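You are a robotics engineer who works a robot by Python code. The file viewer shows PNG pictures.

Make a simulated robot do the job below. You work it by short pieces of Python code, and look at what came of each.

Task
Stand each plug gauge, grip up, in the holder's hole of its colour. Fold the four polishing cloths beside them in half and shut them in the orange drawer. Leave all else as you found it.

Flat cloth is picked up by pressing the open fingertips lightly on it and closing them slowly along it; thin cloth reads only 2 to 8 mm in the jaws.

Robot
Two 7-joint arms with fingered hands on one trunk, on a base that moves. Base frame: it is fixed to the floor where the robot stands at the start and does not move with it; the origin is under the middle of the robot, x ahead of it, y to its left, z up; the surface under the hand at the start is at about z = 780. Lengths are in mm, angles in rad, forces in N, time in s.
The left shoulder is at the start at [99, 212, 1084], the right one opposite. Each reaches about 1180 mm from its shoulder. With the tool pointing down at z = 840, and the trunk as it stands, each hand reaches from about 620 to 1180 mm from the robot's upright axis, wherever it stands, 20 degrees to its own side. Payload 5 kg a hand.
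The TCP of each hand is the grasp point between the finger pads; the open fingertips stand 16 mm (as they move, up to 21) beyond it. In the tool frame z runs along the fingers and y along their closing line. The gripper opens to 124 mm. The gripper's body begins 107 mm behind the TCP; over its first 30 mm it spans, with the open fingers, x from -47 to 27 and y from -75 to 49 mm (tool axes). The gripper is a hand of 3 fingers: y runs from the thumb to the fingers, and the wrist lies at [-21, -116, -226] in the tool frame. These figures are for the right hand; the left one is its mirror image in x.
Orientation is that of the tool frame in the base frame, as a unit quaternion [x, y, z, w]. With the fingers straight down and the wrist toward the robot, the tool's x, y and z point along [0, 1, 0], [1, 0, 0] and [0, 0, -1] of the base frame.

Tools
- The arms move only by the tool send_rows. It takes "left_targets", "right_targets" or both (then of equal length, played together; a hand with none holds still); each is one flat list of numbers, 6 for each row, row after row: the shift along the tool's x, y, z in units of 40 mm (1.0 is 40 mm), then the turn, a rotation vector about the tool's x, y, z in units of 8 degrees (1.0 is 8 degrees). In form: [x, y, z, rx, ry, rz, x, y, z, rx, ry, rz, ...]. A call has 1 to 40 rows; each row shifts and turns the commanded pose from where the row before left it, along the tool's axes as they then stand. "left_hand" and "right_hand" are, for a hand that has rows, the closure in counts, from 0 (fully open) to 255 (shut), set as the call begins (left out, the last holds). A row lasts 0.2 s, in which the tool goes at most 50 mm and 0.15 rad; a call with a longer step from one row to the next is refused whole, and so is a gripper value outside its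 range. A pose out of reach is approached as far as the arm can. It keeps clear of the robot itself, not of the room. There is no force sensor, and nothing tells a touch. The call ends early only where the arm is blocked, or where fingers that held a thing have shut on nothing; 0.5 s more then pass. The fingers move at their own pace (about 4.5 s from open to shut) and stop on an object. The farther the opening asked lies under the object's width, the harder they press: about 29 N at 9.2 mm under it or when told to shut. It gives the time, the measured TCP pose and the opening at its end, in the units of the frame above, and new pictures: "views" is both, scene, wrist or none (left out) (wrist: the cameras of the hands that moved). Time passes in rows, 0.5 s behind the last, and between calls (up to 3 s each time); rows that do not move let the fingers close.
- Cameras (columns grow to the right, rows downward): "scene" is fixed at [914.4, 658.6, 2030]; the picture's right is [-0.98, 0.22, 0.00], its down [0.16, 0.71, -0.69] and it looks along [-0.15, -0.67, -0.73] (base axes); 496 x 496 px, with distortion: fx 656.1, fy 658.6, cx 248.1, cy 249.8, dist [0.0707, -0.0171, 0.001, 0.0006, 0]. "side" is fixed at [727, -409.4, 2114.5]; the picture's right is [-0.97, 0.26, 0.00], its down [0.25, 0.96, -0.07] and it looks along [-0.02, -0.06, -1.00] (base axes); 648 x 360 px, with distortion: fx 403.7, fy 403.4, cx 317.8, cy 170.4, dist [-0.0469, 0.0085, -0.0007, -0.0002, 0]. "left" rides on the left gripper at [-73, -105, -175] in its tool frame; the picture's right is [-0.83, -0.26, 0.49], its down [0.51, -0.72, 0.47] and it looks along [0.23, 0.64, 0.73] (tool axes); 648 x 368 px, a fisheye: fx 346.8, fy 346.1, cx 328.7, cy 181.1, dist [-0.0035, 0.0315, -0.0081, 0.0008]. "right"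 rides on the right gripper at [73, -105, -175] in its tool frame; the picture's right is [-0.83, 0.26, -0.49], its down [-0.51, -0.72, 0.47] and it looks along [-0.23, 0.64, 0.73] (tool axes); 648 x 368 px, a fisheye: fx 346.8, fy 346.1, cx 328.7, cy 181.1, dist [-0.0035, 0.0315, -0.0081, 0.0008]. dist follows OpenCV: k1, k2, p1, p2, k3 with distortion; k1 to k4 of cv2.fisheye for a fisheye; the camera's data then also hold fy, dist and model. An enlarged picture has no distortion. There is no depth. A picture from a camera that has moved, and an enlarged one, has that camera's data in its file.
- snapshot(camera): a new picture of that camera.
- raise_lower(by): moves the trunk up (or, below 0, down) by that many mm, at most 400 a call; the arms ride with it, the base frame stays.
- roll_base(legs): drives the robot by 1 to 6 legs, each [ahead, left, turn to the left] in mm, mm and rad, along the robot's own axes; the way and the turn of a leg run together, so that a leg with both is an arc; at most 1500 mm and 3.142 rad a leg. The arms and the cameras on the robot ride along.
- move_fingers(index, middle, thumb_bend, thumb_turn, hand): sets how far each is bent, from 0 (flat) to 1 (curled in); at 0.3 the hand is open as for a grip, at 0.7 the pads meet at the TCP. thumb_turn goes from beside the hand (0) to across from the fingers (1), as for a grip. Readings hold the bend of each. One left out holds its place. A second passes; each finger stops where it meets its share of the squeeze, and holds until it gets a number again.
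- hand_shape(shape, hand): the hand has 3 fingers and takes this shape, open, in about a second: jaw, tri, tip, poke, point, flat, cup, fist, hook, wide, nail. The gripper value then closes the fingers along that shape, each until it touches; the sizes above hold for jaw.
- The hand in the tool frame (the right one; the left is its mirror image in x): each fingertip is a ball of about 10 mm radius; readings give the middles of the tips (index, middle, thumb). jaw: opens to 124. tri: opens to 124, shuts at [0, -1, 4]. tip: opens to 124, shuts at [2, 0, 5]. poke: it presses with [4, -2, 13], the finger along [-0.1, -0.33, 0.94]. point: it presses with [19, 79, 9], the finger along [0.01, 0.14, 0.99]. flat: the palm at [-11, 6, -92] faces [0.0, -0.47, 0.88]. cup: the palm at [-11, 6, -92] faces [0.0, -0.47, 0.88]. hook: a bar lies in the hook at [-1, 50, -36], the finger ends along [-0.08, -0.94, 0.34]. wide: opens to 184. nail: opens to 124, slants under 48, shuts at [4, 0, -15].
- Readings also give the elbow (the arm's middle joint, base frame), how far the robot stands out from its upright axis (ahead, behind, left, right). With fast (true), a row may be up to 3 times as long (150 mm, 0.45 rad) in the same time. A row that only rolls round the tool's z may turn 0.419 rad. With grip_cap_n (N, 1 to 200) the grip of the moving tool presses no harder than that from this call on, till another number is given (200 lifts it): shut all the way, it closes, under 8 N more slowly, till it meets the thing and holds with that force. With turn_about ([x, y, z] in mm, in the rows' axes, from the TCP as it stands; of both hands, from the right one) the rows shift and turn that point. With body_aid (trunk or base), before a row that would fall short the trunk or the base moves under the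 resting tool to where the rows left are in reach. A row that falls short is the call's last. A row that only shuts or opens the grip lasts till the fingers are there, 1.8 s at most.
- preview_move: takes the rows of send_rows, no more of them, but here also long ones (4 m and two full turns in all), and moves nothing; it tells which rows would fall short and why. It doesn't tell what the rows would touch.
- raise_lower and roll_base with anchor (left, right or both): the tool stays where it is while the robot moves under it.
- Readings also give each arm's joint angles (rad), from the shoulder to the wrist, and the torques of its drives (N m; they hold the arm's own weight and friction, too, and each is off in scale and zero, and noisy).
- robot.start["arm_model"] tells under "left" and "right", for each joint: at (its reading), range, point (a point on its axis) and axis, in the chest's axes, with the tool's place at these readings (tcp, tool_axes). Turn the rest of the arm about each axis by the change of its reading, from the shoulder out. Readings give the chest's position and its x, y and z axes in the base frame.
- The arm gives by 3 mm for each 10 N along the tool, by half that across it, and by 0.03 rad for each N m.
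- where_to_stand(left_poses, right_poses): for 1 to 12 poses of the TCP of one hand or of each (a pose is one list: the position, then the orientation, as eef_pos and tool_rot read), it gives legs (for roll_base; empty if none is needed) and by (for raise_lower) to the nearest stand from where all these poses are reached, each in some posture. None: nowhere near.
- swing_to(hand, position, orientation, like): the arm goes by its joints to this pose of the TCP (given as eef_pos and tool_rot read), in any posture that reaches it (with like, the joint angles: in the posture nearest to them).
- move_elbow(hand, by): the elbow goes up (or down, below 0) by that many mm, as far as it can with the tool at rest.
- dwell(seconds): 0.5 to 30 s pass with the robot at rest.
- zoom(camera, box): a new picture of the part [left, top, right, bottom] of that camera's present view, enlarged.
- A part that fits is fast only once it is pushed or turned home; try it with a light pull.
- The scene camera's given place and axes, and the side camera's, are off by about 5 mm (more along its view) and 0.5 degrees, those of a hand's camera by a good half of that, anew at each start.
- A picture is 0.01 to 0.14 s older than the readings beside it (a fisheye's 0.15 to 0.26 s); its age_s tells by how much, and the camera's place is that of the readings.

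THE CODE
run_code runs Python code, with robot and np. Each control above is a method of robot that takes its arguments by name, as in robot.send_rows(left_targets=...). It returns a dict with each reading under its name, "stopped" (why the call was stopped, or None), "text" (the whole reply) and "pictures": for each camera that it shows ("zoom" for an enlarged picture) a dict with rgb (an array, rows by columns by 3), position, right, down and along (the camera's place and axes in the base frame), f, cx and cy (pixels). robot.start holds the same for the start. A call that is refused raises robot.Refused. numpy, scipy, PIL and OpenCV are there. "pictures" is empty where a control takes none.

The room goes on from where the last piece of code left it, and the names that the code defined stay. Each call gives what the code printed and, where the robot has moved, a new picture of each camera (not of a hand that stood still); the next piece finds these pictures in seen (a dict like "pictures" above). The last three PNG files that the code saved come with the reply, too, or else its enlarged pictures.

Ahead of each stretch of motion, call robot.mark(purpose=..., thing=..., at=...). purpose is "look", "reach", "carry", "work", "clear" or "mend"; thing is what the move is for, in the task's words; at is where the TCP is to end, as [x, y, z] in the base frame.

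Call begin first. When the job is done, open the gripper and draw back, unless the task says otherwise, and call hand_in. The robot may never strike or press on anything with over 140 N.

Request:
begin()

```text
The code runs in /workdir/runs/start0.
time: 0.0
left_eef_pos: [677.9, -42.9, 868.4]
left_tool_rot: [0.706, 0.708, 0.0, -0.003]
left_finger_gap: 123.8
left_shape: jaw
left_bend: [0.3, 0.3, 0.3, 0.97]
left_fingertips: [[-9.5, 70.9, 4.2], [16.3, 71.9, 4.4], [-0.8, -71.5, 2.4]]
left_joint angles: [2.054, 0.508, -1.388, 2.103, 0.862, -1.709, 1.478]
left_joint torques: [33.83, 0.41, 16.37, 6.69, -1.05, 1.59, -0.13]
left_elbow: [530.9, 414.0, 1026.0]
right_eef_pos: [536.4, -614.9, 848.8]
right_tool_rot: [0.708, 0.706, 0.0, 0.0]
right_finger_gap: 123.8
right_shape: jaw
right_bend: [0.3, 0.3, 0.3, 0.97]
right_fingertips: [[9.0, 71.4, 4.6], [-16.2, 71.9, 4.6], [0.1, -71.8, 1.6]]
right_joint angles: [0.571, 2.384, -0.754, 2.07, 0.641, 0.108, 1.494]
right_joint torques: [20.19, 23.33, 6.75, -10.09, -0.15, 0.37, -0.11]
right_elbow: [146.0, -558.1, 1413.2]
trunk travel left (down, up): [-273.0, 290.0]
robot x, y, heading: [1.1, -3.0, -0.002]
stands out: [770.0, 300.0, 490.0, 700.0]
chest position: [83.2, 0.0, 1096.3]
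chest axes: [[0.8064, 0.0001, -0.5913], [-0.0001, 1.0, 0.0], [0.5913, 0.0001, 0.8064]]
at 0 s; pictures: scene, right, left, side
```

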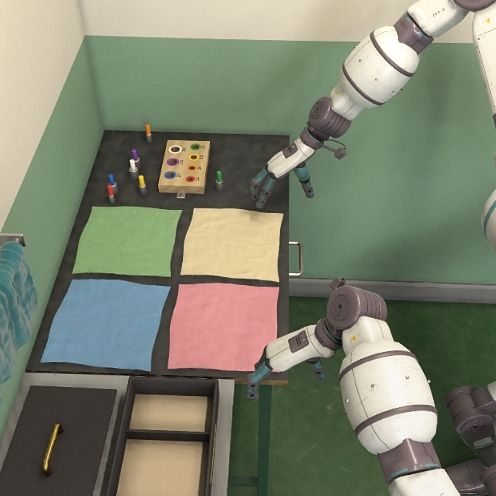

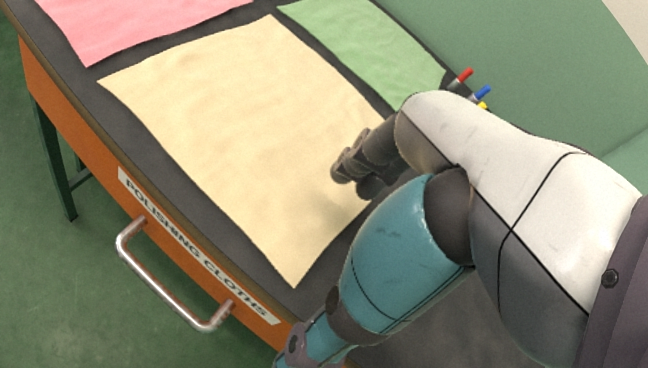

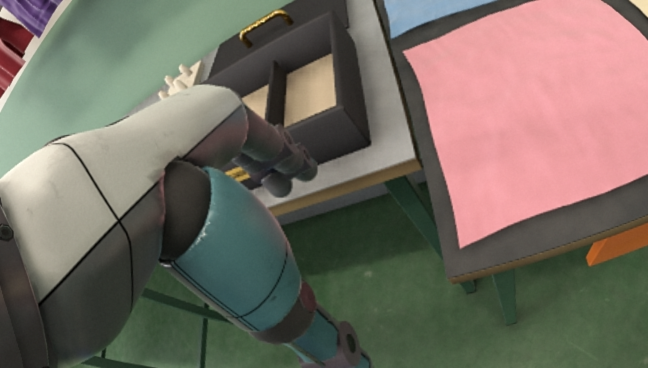

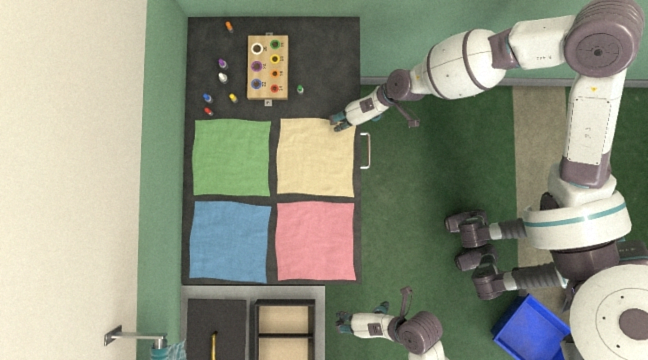

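```python
import numpy as np, cv2, json
from PIL import Image
s=robot.start
print(s.keys())
for k,v in s['pictures'].items():
    print(k,{a:(b if a!='rgb' else b.shape) for a,b in v.items()})
print(json.dumps(s['arm_model'],default=lambda o:o.tolist()))
Z={}
Z['a']=robot.zoom(camera='scene',box=[95,110,235,220])['pictures']['zoom']
Z['b']=robot.zoom(camera='side',box=[195,10,315,125])['pictures']['zoom']
Z['c']=robot.zoom(camera='side',box=[170,0,400,300])['pictures']['zoom']
for k,v in Z.items():
    print(k,{a:(b if a!='rgb' else b.shape) for a,b in v.items()})
```

```text
dict_keys(['stopped', 'text', 'time', 'left_eef_pos', 'left_tool_rot', 'left_finger_gap', 'left_shape', 'left_bend', 'left_fingertips', 'left_joint angles', 'left_joint torques', 'left_elbow', 'right_eef_pos', 'right_tool_rot', 'right_finger_gap', 'right_shape', 'right_bend', 'right_fingertips', 'right_joint angles', 'right_joint torques', 'right_elbow', 'trunk travel left (down, up)', 'robot x, y, heading', 'stands out', 'chest position', 'chest axes', 'pictures', 'arm_model'])
scene {'position': array([ 914.4,  658.6, 2030. ]), 'right': array([-0.9764,  0.216 ,  0.    ]), 'down': array([ 0.1572,  0.7107, -0.6857]), 'along': array([-0.1481, -0.6695, -0.7279]), 'f': 656.1, 'cx': 248.1, 'cy': 249.8, 'fy': 658.6, 'dist': array([ 0.0707, -0.0171,  0.001 ,  0.0006,  0.    ]), 'model': 'radial', 'age_s': 0.025, 'rgb': (496, 496, 3)}
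right {'position': array([ 430.7, -541.9, 1023.9]), 'right': array([ 0.2595, -0.8313,  0.4916]), 'down': array([-0.724 , -0.5044, -0.4706]), 'along': array([ 0.6392, -0.2338, -0.7327]), 'f': 346.8, 'cx': 328.7, 'cy': 181.1, 'fy': 346.1, 'dist': array([-0.0035,  0.0315, -0.0081,  0.0008]), 'model': 'fisheye', 'age_s': 0.209, 'rgb': (368, 648, 3)}
left {'position': array([ 573.4, -117.4, 1045.1]), 'right': array([-0.2636, -0.8283, -0.4944]), 'down': array([-0.7236,  0.5087, -0.4665]), 'along': array([ 0.6379,  0.2348, -0.7335]), 'f': 346.8, 'cx': 328.7, 'cy': 181.1, 'fy': 346.1, 'dist': array([-0.0035,  0.0315, -0.0081,  0.0008]), 'model': 'fisheye', 'age_s': 0.224, 'rgb': (368, 648, 3)}
side {'position': array([ 727. , -409.4, 2114.5]), 'right': array([-0.9669,  0.2551,  0.    ]), 'down': array([ 0.2546,  0.9648, -0.0665]), 'along': array([-0.017 , -0.0643, -0.9978]), 'f': 403.7, 'cx': 317.8, 'cy': 170.4, 'fy': 403.4, 'dist': array([-0.0469,  0.0085, -0.0007, -0.0002,  0.    ]), 'model': 'radial', 'age_s': 0.046, 'rgb': (360, 648, 3)}
{"left": {"at": [2.05355, 0.50789, -1.38771, 2.10347, 0.86254, -1.7078, 1.47864], "range": [[-1.15192, 2.96706], [-0.40143, 2.56563], [-2.56563, 2.56563], [0.03491, 2.51327], [-2.86234, 2.86234], [-2.00713, 2.00713], [-3.00197, 3.00197]], "point": [[20.0, 127.9, 0.0], [20.0, 211.7, 0.0], [131.1, 281.5, 58.2], [402.4, 413.6, 207.8], [418.3, 273.4, 244.9], [388.0, -23.0, 282.2], [440.6, -22.8, 266.2]], "axis": [[0.0, -1.0, 0.0], [-0.4642, 0.0, 0.8857], [-0.7739, -0.4864, -0.4056], [0.5349, -0.159, -0.8298], [0.1009, 0.9871, -0.1242], [-0.2892, -0.0903, -0.953], [-0.9568, -0.0041, 0.2908]], "slides": [false, false, false, false, false, false, false], "tcp": [614.5, -43.2, 168.1], "tool_axes": [[-0.0034, 1.0, 0.0028], [0.808, 0.0011, 0.5891], [0.5891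, 0.0042, -0.808]]}, "right": {"at": [0.57125, 2.38429, -0.75468, 2.07031, 0.64123, 0.10734, 1.49435], "range": [[-1.15192, 2.96706], [-0.40143, 2.56563], [-2.56563, 2.56563], [0.03491, 2.51327], [-2.86234, 2.86234], [-2.00713, 2.00713], [-3.00197, 3.00197]], "point": [[20.0, -128.0, 0.0], [20.0, -211.7, 0.0], [-36.4, -310.3, 87.7], [-136.8, -558.3, 292.4], [-0.1, -603.7, 270.0], [285.0, -636.2, 181.6], [337.7, -636.2, 165.7]], "axis": [[0.0, -1.0, 0.0], [-0.8412, 0.0, -0.5407], [-0.3929, -0.687, 0.6113], [0.3056, 0.5294, 0.7914], [0.9496, -0.108, -0.2944], [0.287, -0.079, 0.9547], [0.9576, -0.0011, -0.288]], "slides": [false, false, false, false, false, false, false], "tcp": [511.8, -615.0, 68.3], "tool_axes": [[0.0019, 1.0, 0.0022], [0.8063, -0.0028, 0.5915], [0.5915, 0.0007, -0.8063]]}}
a {'position': array([ 914.4,  658.6, 2030. ]), 'right': array([-0.9764,  0.216 ,  0.    ]), 'down': array([ 0.1572,  0.7107, -0.6857]), 'along': array([-0.1481, -0.6695, -0.7279]), 'f': 2332.2, 'cx': 542.3, 'cy': 547.4, 'age_s': 0.025, 'rgb': (496, 496, 3)}
b {'position': array([ 727. , -409.4, 2114.5]), 'right': array([-0.9669,  0.2551,  0.    ]), 'down': array([ 0.2546,  0.9648, -0.0665]), 'along': array([-0.017 , -0.0643, -0.9978]), 'f': 1242.3, 'cx': 519.3, 'cy': 499.0, 'age_s': 0.046, 'rgb': (359, 648, 3)}
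c {'position': array([ 727. , -409.4, 2114.5]), 'right': array([-0.9669,  0.2551,  0.    ]), 'down': array([ 0.2546,  0.9648, -0.0665]), 'along': array([-0.017 , -0.0643, -0.9978]), 'f': 477.2, 'cx': 363.4, 'cy': 204.1, 'age_s': 0.046, 'rgb': (359, 648, 3)}
at 0 s; pictures: 002_zoom.png, 003_zoom.png, 004_zoom.png
```

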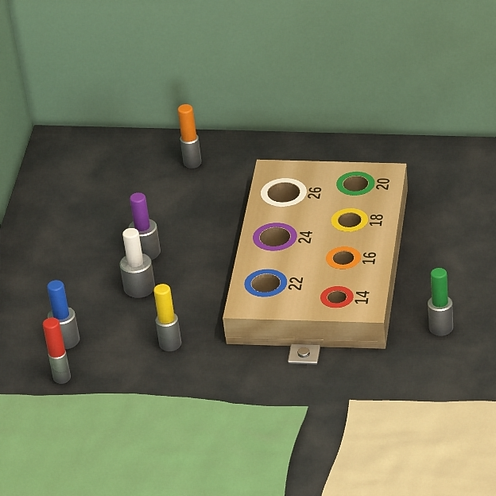

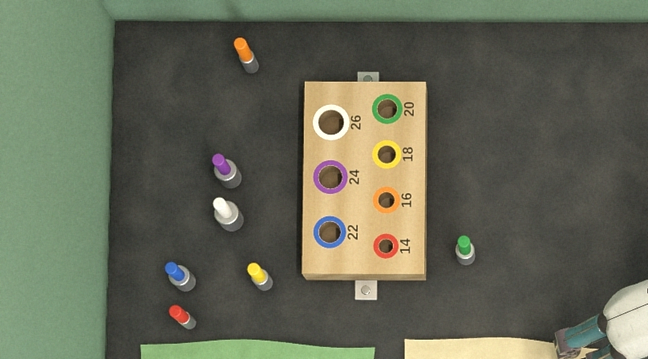

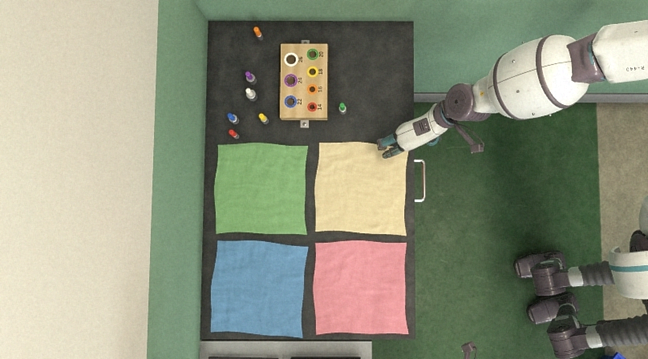

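```python
from scipy.spatial.transform import Rotation as Rot
def ray(p,u,v):
    fx=p['f']; fy=p.get('fy',fx)
    K=np.array([[fx,0,p['cx']],[0,fy,p['cy']],[0,0,1.]])
    pt=np.array([[[u,v]]],float)
    m=p.get('model')
    if m=='fisheye':
        n=cv2.fisheye.undistortPoints(pt,K,np.array(p['dist'],float))[0,0]
    elif m=='radial':
        n=cv2.undistortPoints(pt,K,np.array(p['dist'],float))[0,0]
    else:
        n=np.array([(u-p['cx'])/fx,(v-p['cy'])/fy])
    d=n[0]*np.array(p['right'])+n[1]*np.array(p['down'])+np.array(p['along'])
    return np.array(p['position'],float),d/np.linalg.norm(d)
def onz(p,u,v,z):
    o,d=ray(p,u,v); return o+d*(z-o[2])/d[2]
def tri(*obs):
    A=np.zeros((3,3));b=np.zeros(3);rs=[]
    for p,u,v in obs:
        o,d=ray(p,u,v);M=np.eye(3)-np.outer(d,d);A+=M;b+=M@o;rs.append((o,M))
    x=np.linalg.solve(A,b)
    return x,[float(np.linalg.norm(M@(x-o))) for o,M in rs]
def proj(p,X):
    X=np.atleast_2d(np.array(X,float))-np.array(p['position'])
    c=np.stack([X@np.array(p['right']),X@np.array(p['down']),X@np.array(p['along'])],1)
    fx=p['f']; fy=p.get('fy',fx)
    K=np.array([[fx,0,p['cx']],[0,fy,p['cy']],[0,0,1.]])
    m=p.get('model')
    if m=='fisheye':
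        r=np.hypot(c[:,0],c[:,1]);th=np.arctan2(r,c[:,2]);k=p['dist']
        td=th*(1+k[0]*th**2+k[1]*th**4+k[2]*th**6+k[3]*th**8)
        s=td/np.maximum(r,1e-9)
        return np.stack([fx*c[:,0]*s+p['cx'],fy*c[:,1]*s+p['cy']],1)
    d=np.array(p['dist'],float) if m=='radial' else np.zeros(5)
    return cv2.projectPoints(c,np.zeros(3),np.zeros(3),K,d)[0][:,0]
def zoom(cam,box):
    return robot.zoom(camera=cam,box=[float(b) for b in box])['pictures']['zoom']
def save(img,name,sc=1):
    if isinstance(img,dict): img=img['rgb']
    img=np.ascontiguousarray(img).astype(np.uint8)
    if sc!=1: img=cv2.resize(img,None,fx=sc,fy=sc,interpolation=cv2.INTER_CUBIC)
    Image.fromarray(img).save(name)
np.set_printoptions(precision=1,suppress=True,linewidth=160)
S0=dict(robot.start['pictures'])
Z['s1']=zoom('scene',[95,135,178,218])
Z['s2']=zoom('scene',[150,130,233,213])
Z['r1']=zoom('right',[0,0,420,368])
save(Z['s1'],'s1.png',2);save(Z['s2'],'s2.png',2);save(Z['r1'],'r1.png',2)
```

```text
at 0 s; pictures: s1.png, s2.png, r1.png
```

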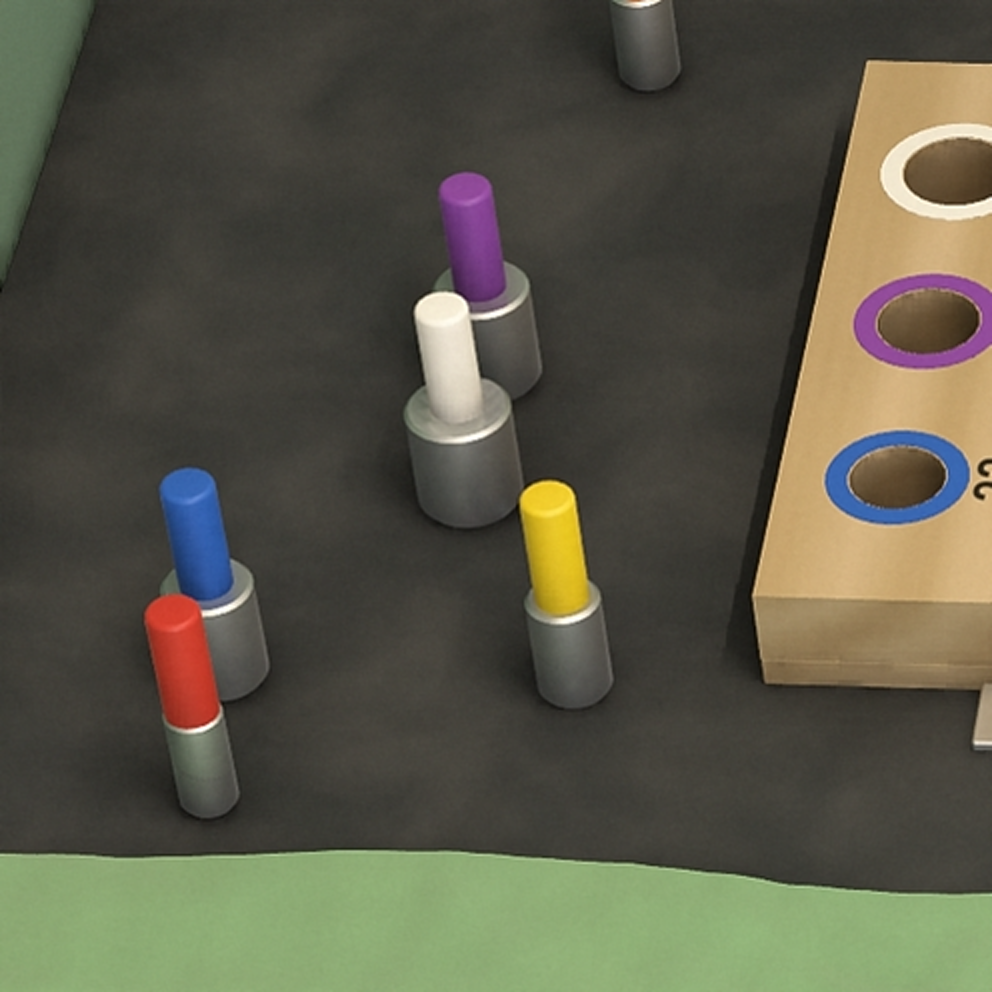

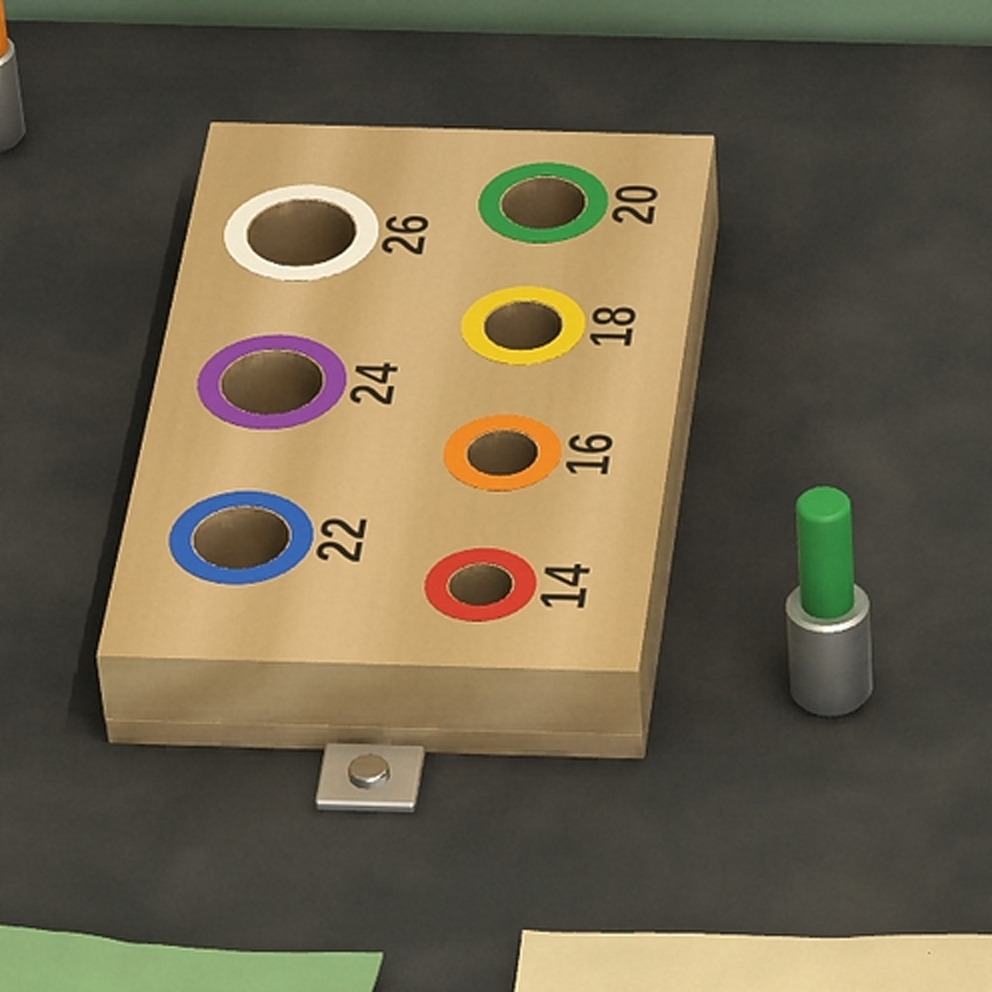

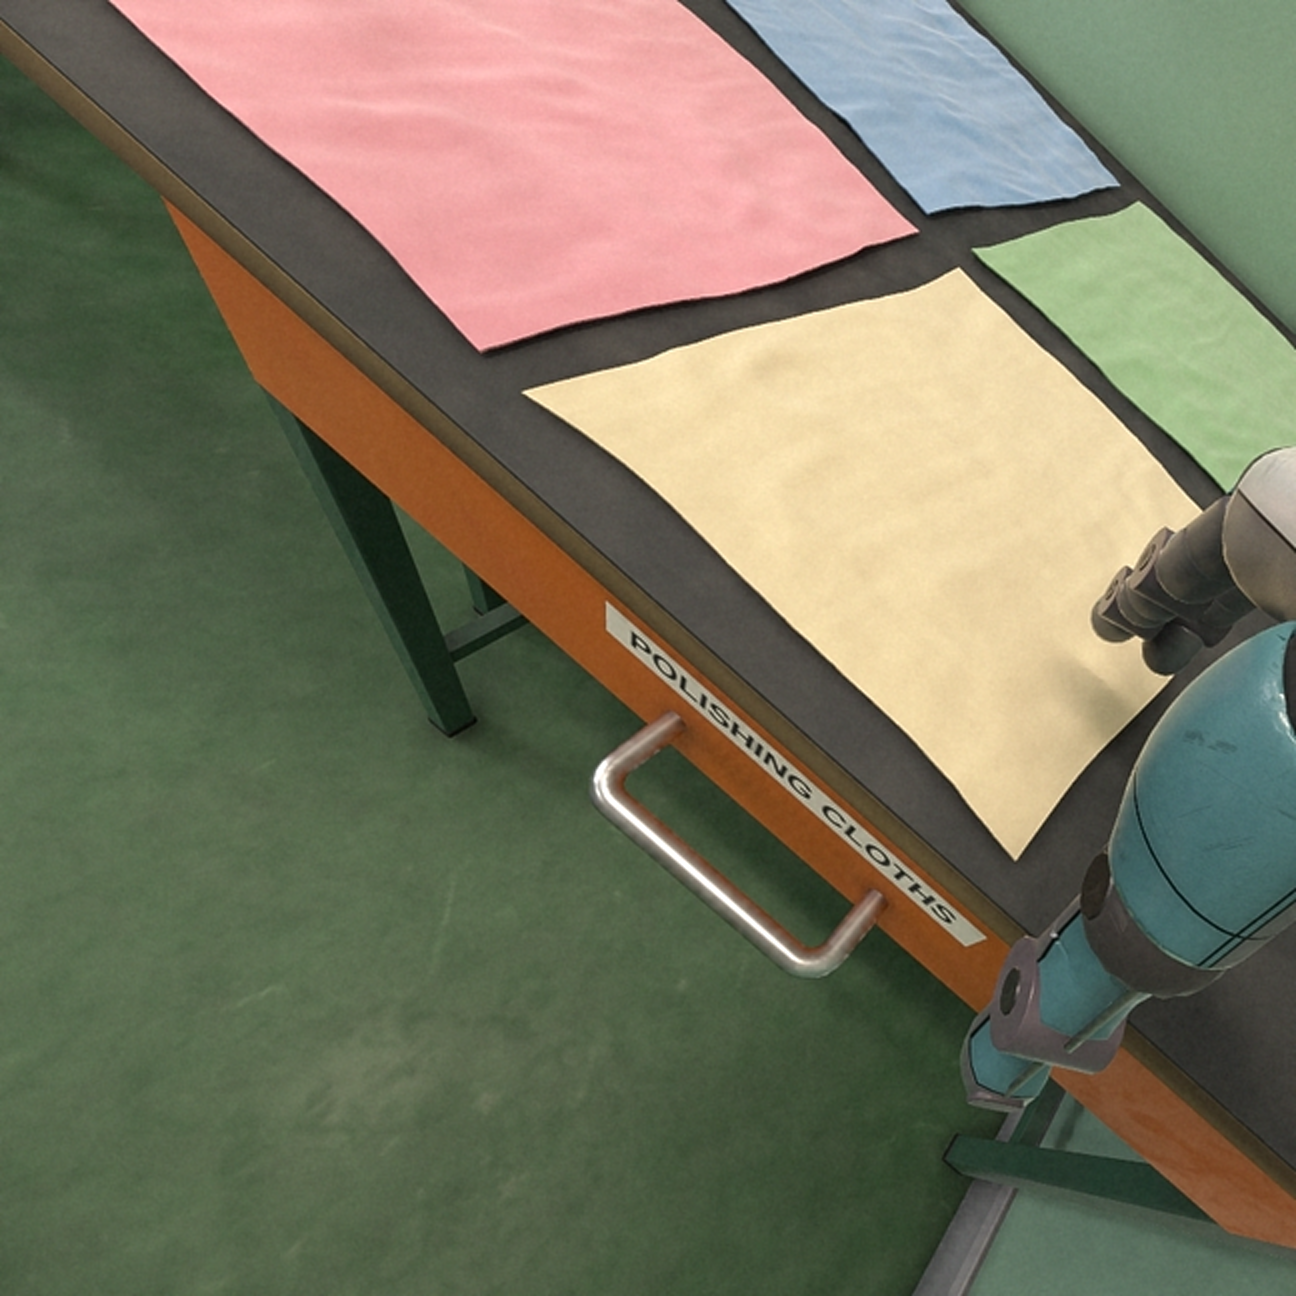

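```python
print({a:(b if a!='rgb' else b.shape) for a,b in Z['r1'].items()})
Z['d1']=zoom('side',[196,56,304,116])
Z['d2']=zoom('side',[205,12,313,72])
Z['s3']=zoom('scene',[110,105,193,188])
save(Z['d1'],'d1.png',2);save(Z['d2'],'d2.png',2);save(Z['s3'],'s3.png',2)
for k in ['d1','d2','s1','s2','s3']: print(k,Z[k]['f'],Z[k]['cx'],Z[k]['cy'],Z[k]['rgb'].shape)
```

```text
{'position': array([ 430.7, -541.9, 1023.9]), 'right': array([ 0.3, -0.8,  0.5]), 'down': array([-0.7, -0.5, -0.5]), 'along': array([ 0.6, -0.2, -0.7]), 'f': 348.1, 'cx': 543.6, 'cy': 317.6, 'age_s': 0.209, 'rgb': (648, 648, 3)}
d1 2386.7 727.5 681.3 (359, 648, 3)
d2 2362.6 671.2 936.5 (359, 648, 3)
s1 3938.6 915.9 685.4 (496, 496, 3)
s2 3923.5 585.9 713.7 (496, 496, 3)
s3 3934.8 825.3 863.2 (496, 496, 3)
at 0 s; pictures: d1.png, d2.png, s3.png
```

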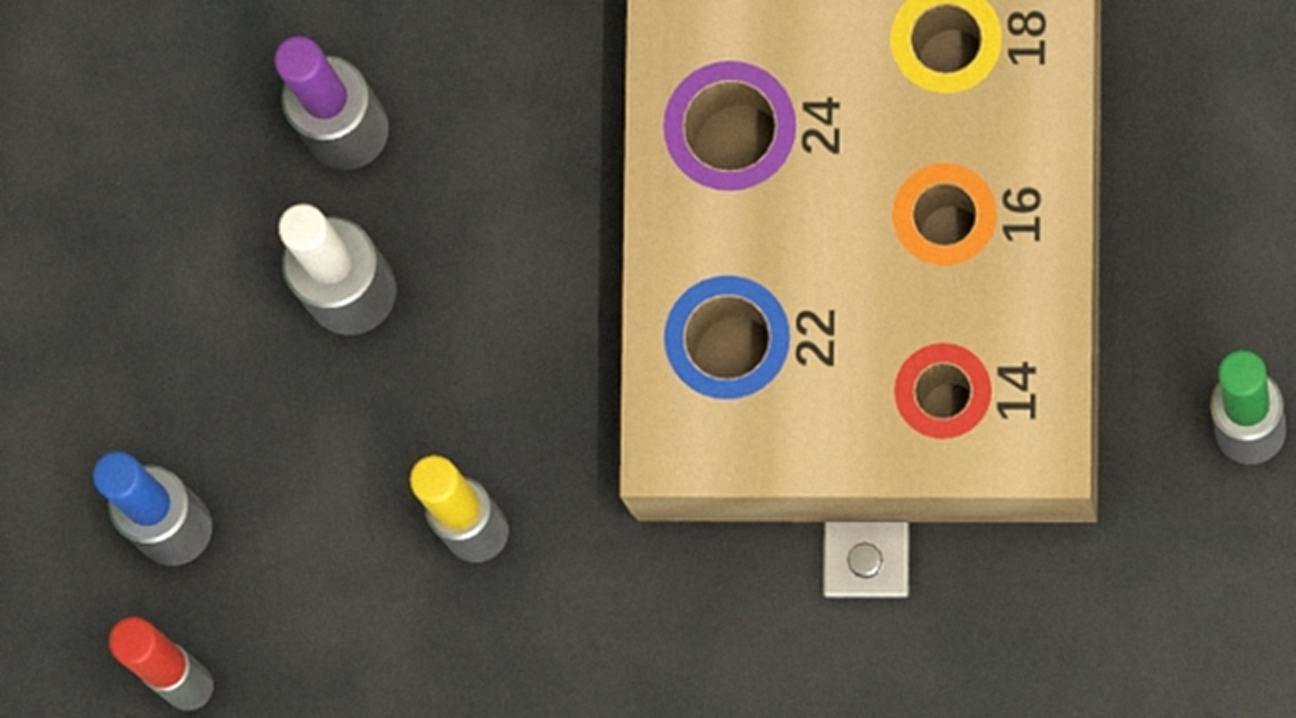

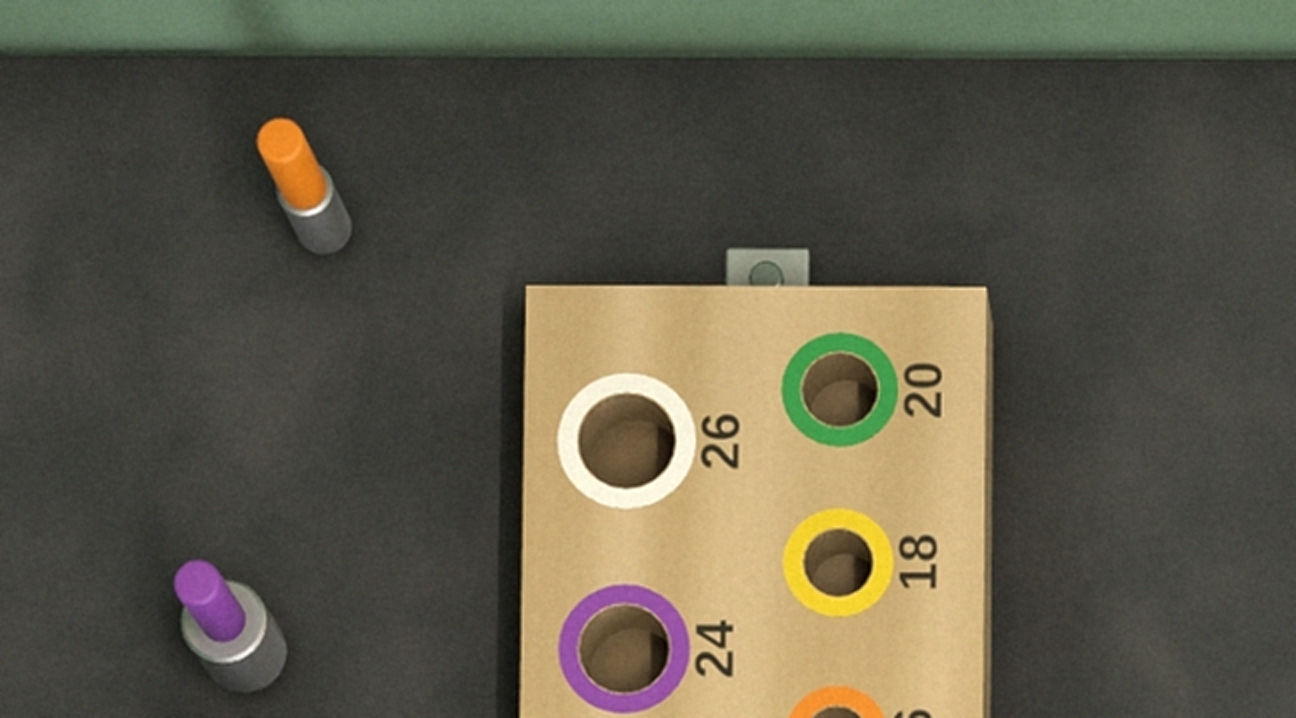

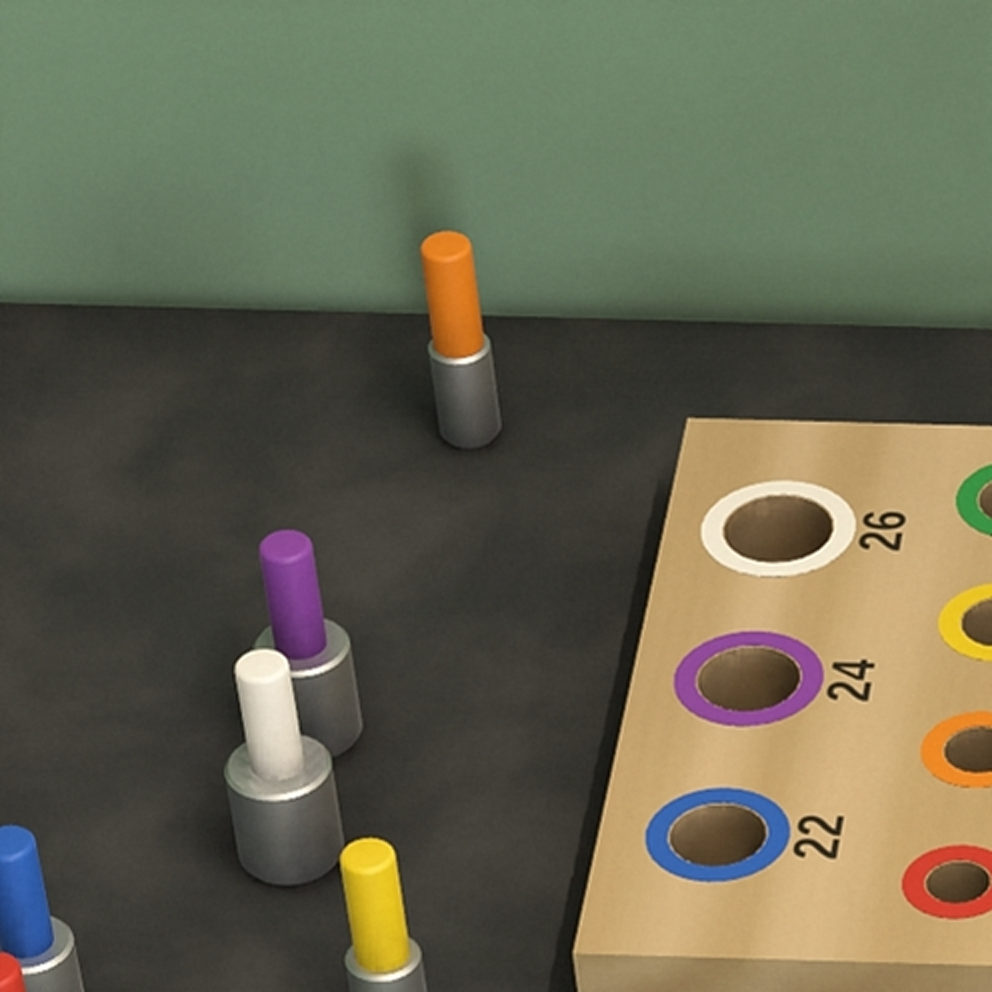

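```python
def h(k,u,v,sc=2): return (Z[k],(u+0.5)/sc-0.5,(v+0.5)/sc-0.5)
OB={
'h_white':[h('s2',301.5,232.5),h('d2',627,440)],
'h_purple':[h('s2',272,382),h('d2',624.5,648.5),h('d1',730,125)],
'h_blue':[h('s2',241,537),h('d1',727.5,337)],
'h_green':[h('s2',543.5,202.5),h('d2',840,389.5)],
'h_yellow':[h('s2',523,325),h('d2',838.5,562),h('d1',946.5,38)],
'h_orange':[h('s2',502,452.5),h('d1',945,214)],
'h_red':[h('s2',480.5,584.5),h('d1',943,390.5)],
'c1':[h('s2',211,122),h('d2',526,286)],
'c2':[h('s2',714,136),h('d2',987,287)],
'c3':[h('s2',639,670),h('d1',1092,498)],
'c4':[h('s2',97,656),h('d1',620,496)],
'c3b':[h('s2',644,758),h('d1',1097,522)],
'c4b':[h('s2',109,742),h('d1',639,520)],
'g_orange':[h('s3',446,246),h('d2',280,140)],
'g_purple':[h('s1',466,189),h('d1',298,60)],
'g_white':[h('s1',441,309),h('d1',302,227)],
'g_yellow':[h('s1',547.5,498),h('d1',434,479)],
'g_blue':[h('s1',188,486),h('d1',118,475)],
'g_red':[h('s1',173,613),h('d1',133,640)],
'g_green':[h('s2',824,504),h('d1',1242,373)],
}
P={}
for k,o in OB.items():
    x,r=tri(*o);P[k]=x;print(k,x,np.round(r,1))
sd=S0['side'];sc_=S0['scene']
for n,(u,v) in dict(t_far_r=(188,17),t_near_r=(359,17),t_near_l=(360,283),t_far_l=(182,283),handle1=(369,135),handle2=(369,167)).items():
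    print(n,onz(sd,u,v,780))
Z['cl']=zoom('side',[180,105,380,295]);save(Z['cl'],'cl.png',3)
Z['cs']=zoom('scene',[20,150,320,400]);save(Z['cs'],'cs.png',2)
```

```text
h_white [ 792.5 -947.   782.9] [5.7 5.7]
h_purple [ 810.1 -887.7  784.5] [7.5 3.8 3.7]
h_blue [ 823.9 -827.8  786.1] [5.5 5.5]
h_green [ 729.9 -946.2  782.3] [5.3 5.3]
h_yellow [ 744.7 -897.   783.7] [6.9 3.5 3.4]
h_orange [ 756.1 -847.   784.7] [5. 5.]
h_red [ 769.2 -797.5  785.8] [5. 5.]
c1 [ 809.2 -998.7  782.4] [6.1 6.1]
c2 [ 681.7 -965.4  781. ] [4.9 4.9]
c3 [ 736.7 -756.8  786.9] [4.5 4.5]
c4 [ 864.  -791.   786.8] [5.8 5.8]
c3b [ 737.1 -757.   758.7] [4.8 4.8]
c4b [ 863.6 -790.8  759.3] [5.6 5.6]
g_orange [  863.6 -1043.5   813.2] [6.7 6.7]
g_purple [ 916.3 -923.7  816.8] [6.7 6.7]
g_white [ 926.7 -877.5  817.4] [6.5 6.5]
g_yellow [ 908.6 -799.2  819.1] [6.1 6.1]
g_blue [ 991.7 -822.1  819.6] [6.7 6.7]
g_red [ 998.4 -776.2  820.3] [6.7 6.7]
g_green [ 687.6 -772.4  816.7] [4.4 4.4]
t_far_r [ 1000.7 -1120.2   780. ]
t_near_r [ 433.6 -968.4  780. ]
t_near_l [ 665.1 -103.4  780. ]
t_far_l [1229.7 -250.5  780. ]
handle1 [ 508.9 -566.3  780. ]
handle2 [ 537.1 -463.   780. ]
at 0 s; pictures: cl.png, cs.png
```

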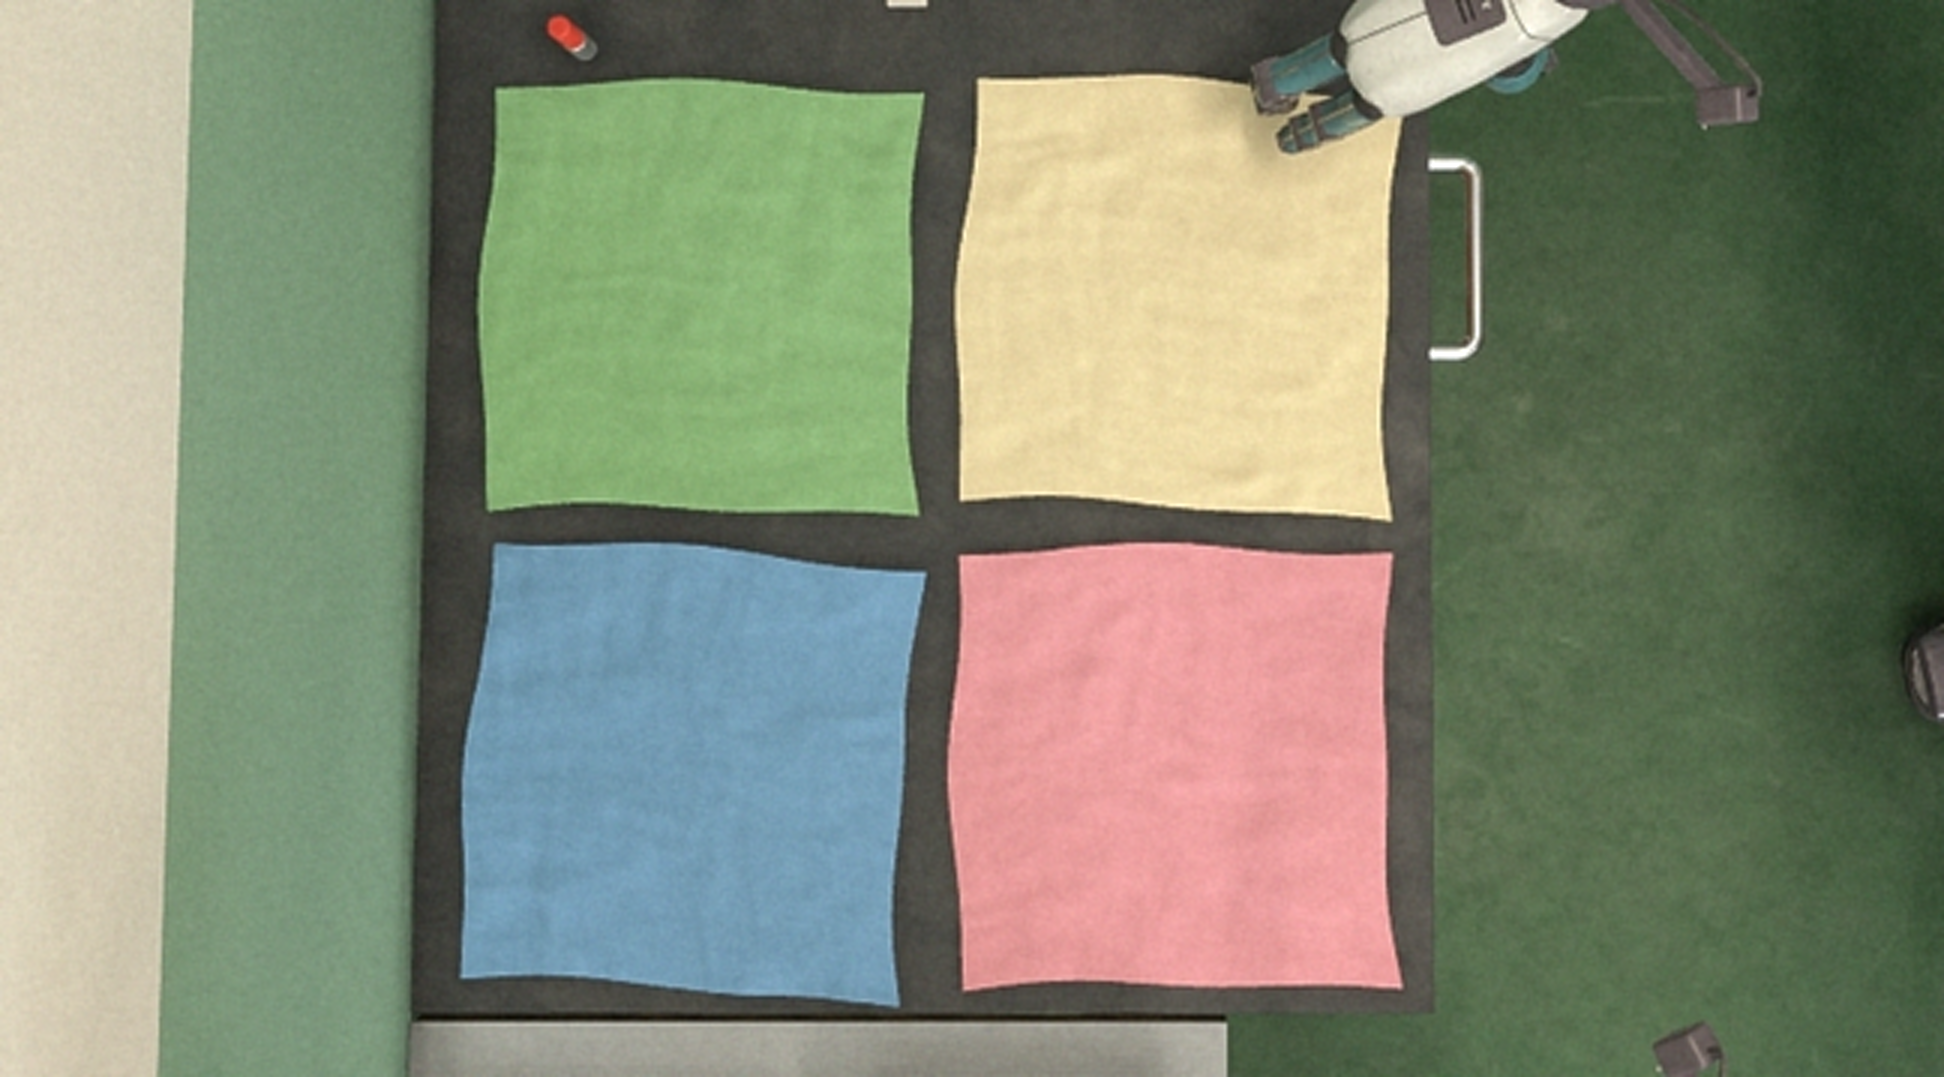

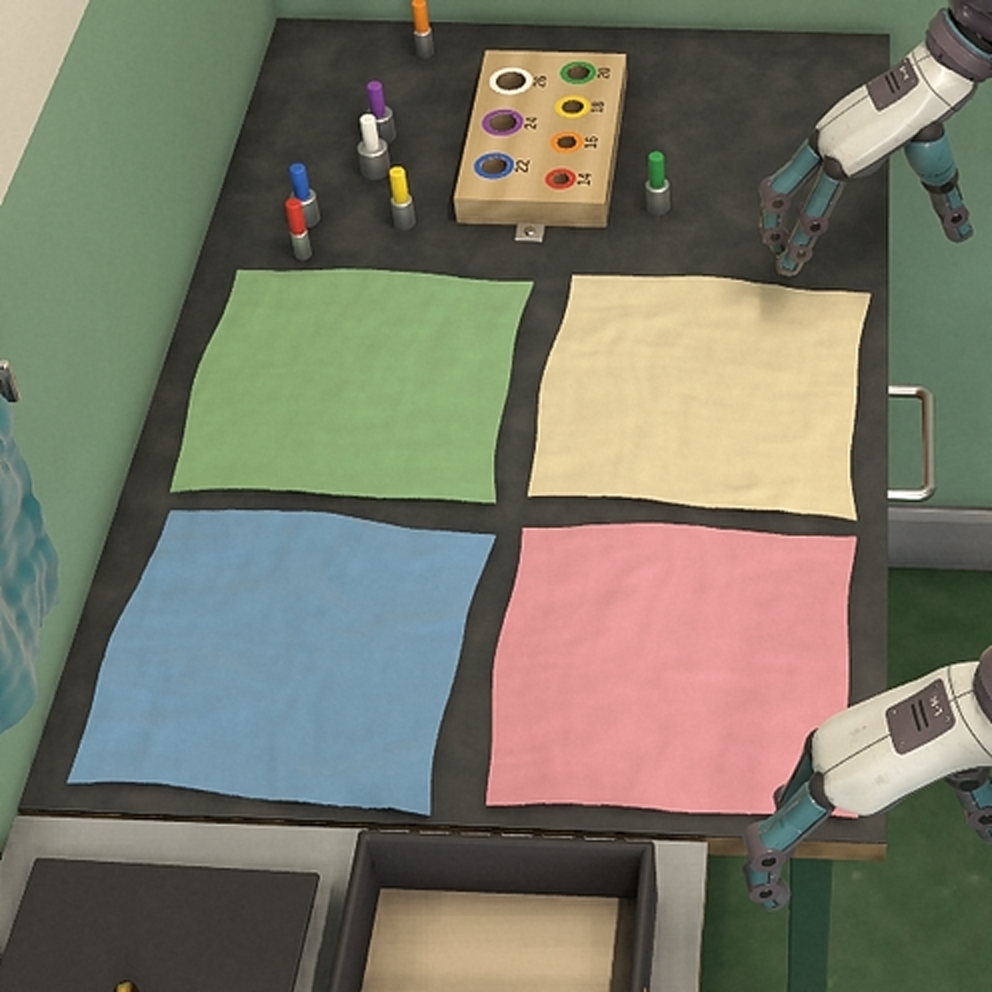

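```python
Z['l1']=zoom('left',[360,0,648,300]);save(Z['l1'],'l1.png',2)
Z['r2']=zoom('right',[380,20,540,140]);save(Z['r2'],'r2.png',2)
Z['r3']=zoom('right',[80,170,340,368]);save(Z['r3'],'r3.png',2)
```

```text
at 0 s; pictures: l1.png, r2.png, r3.png
```

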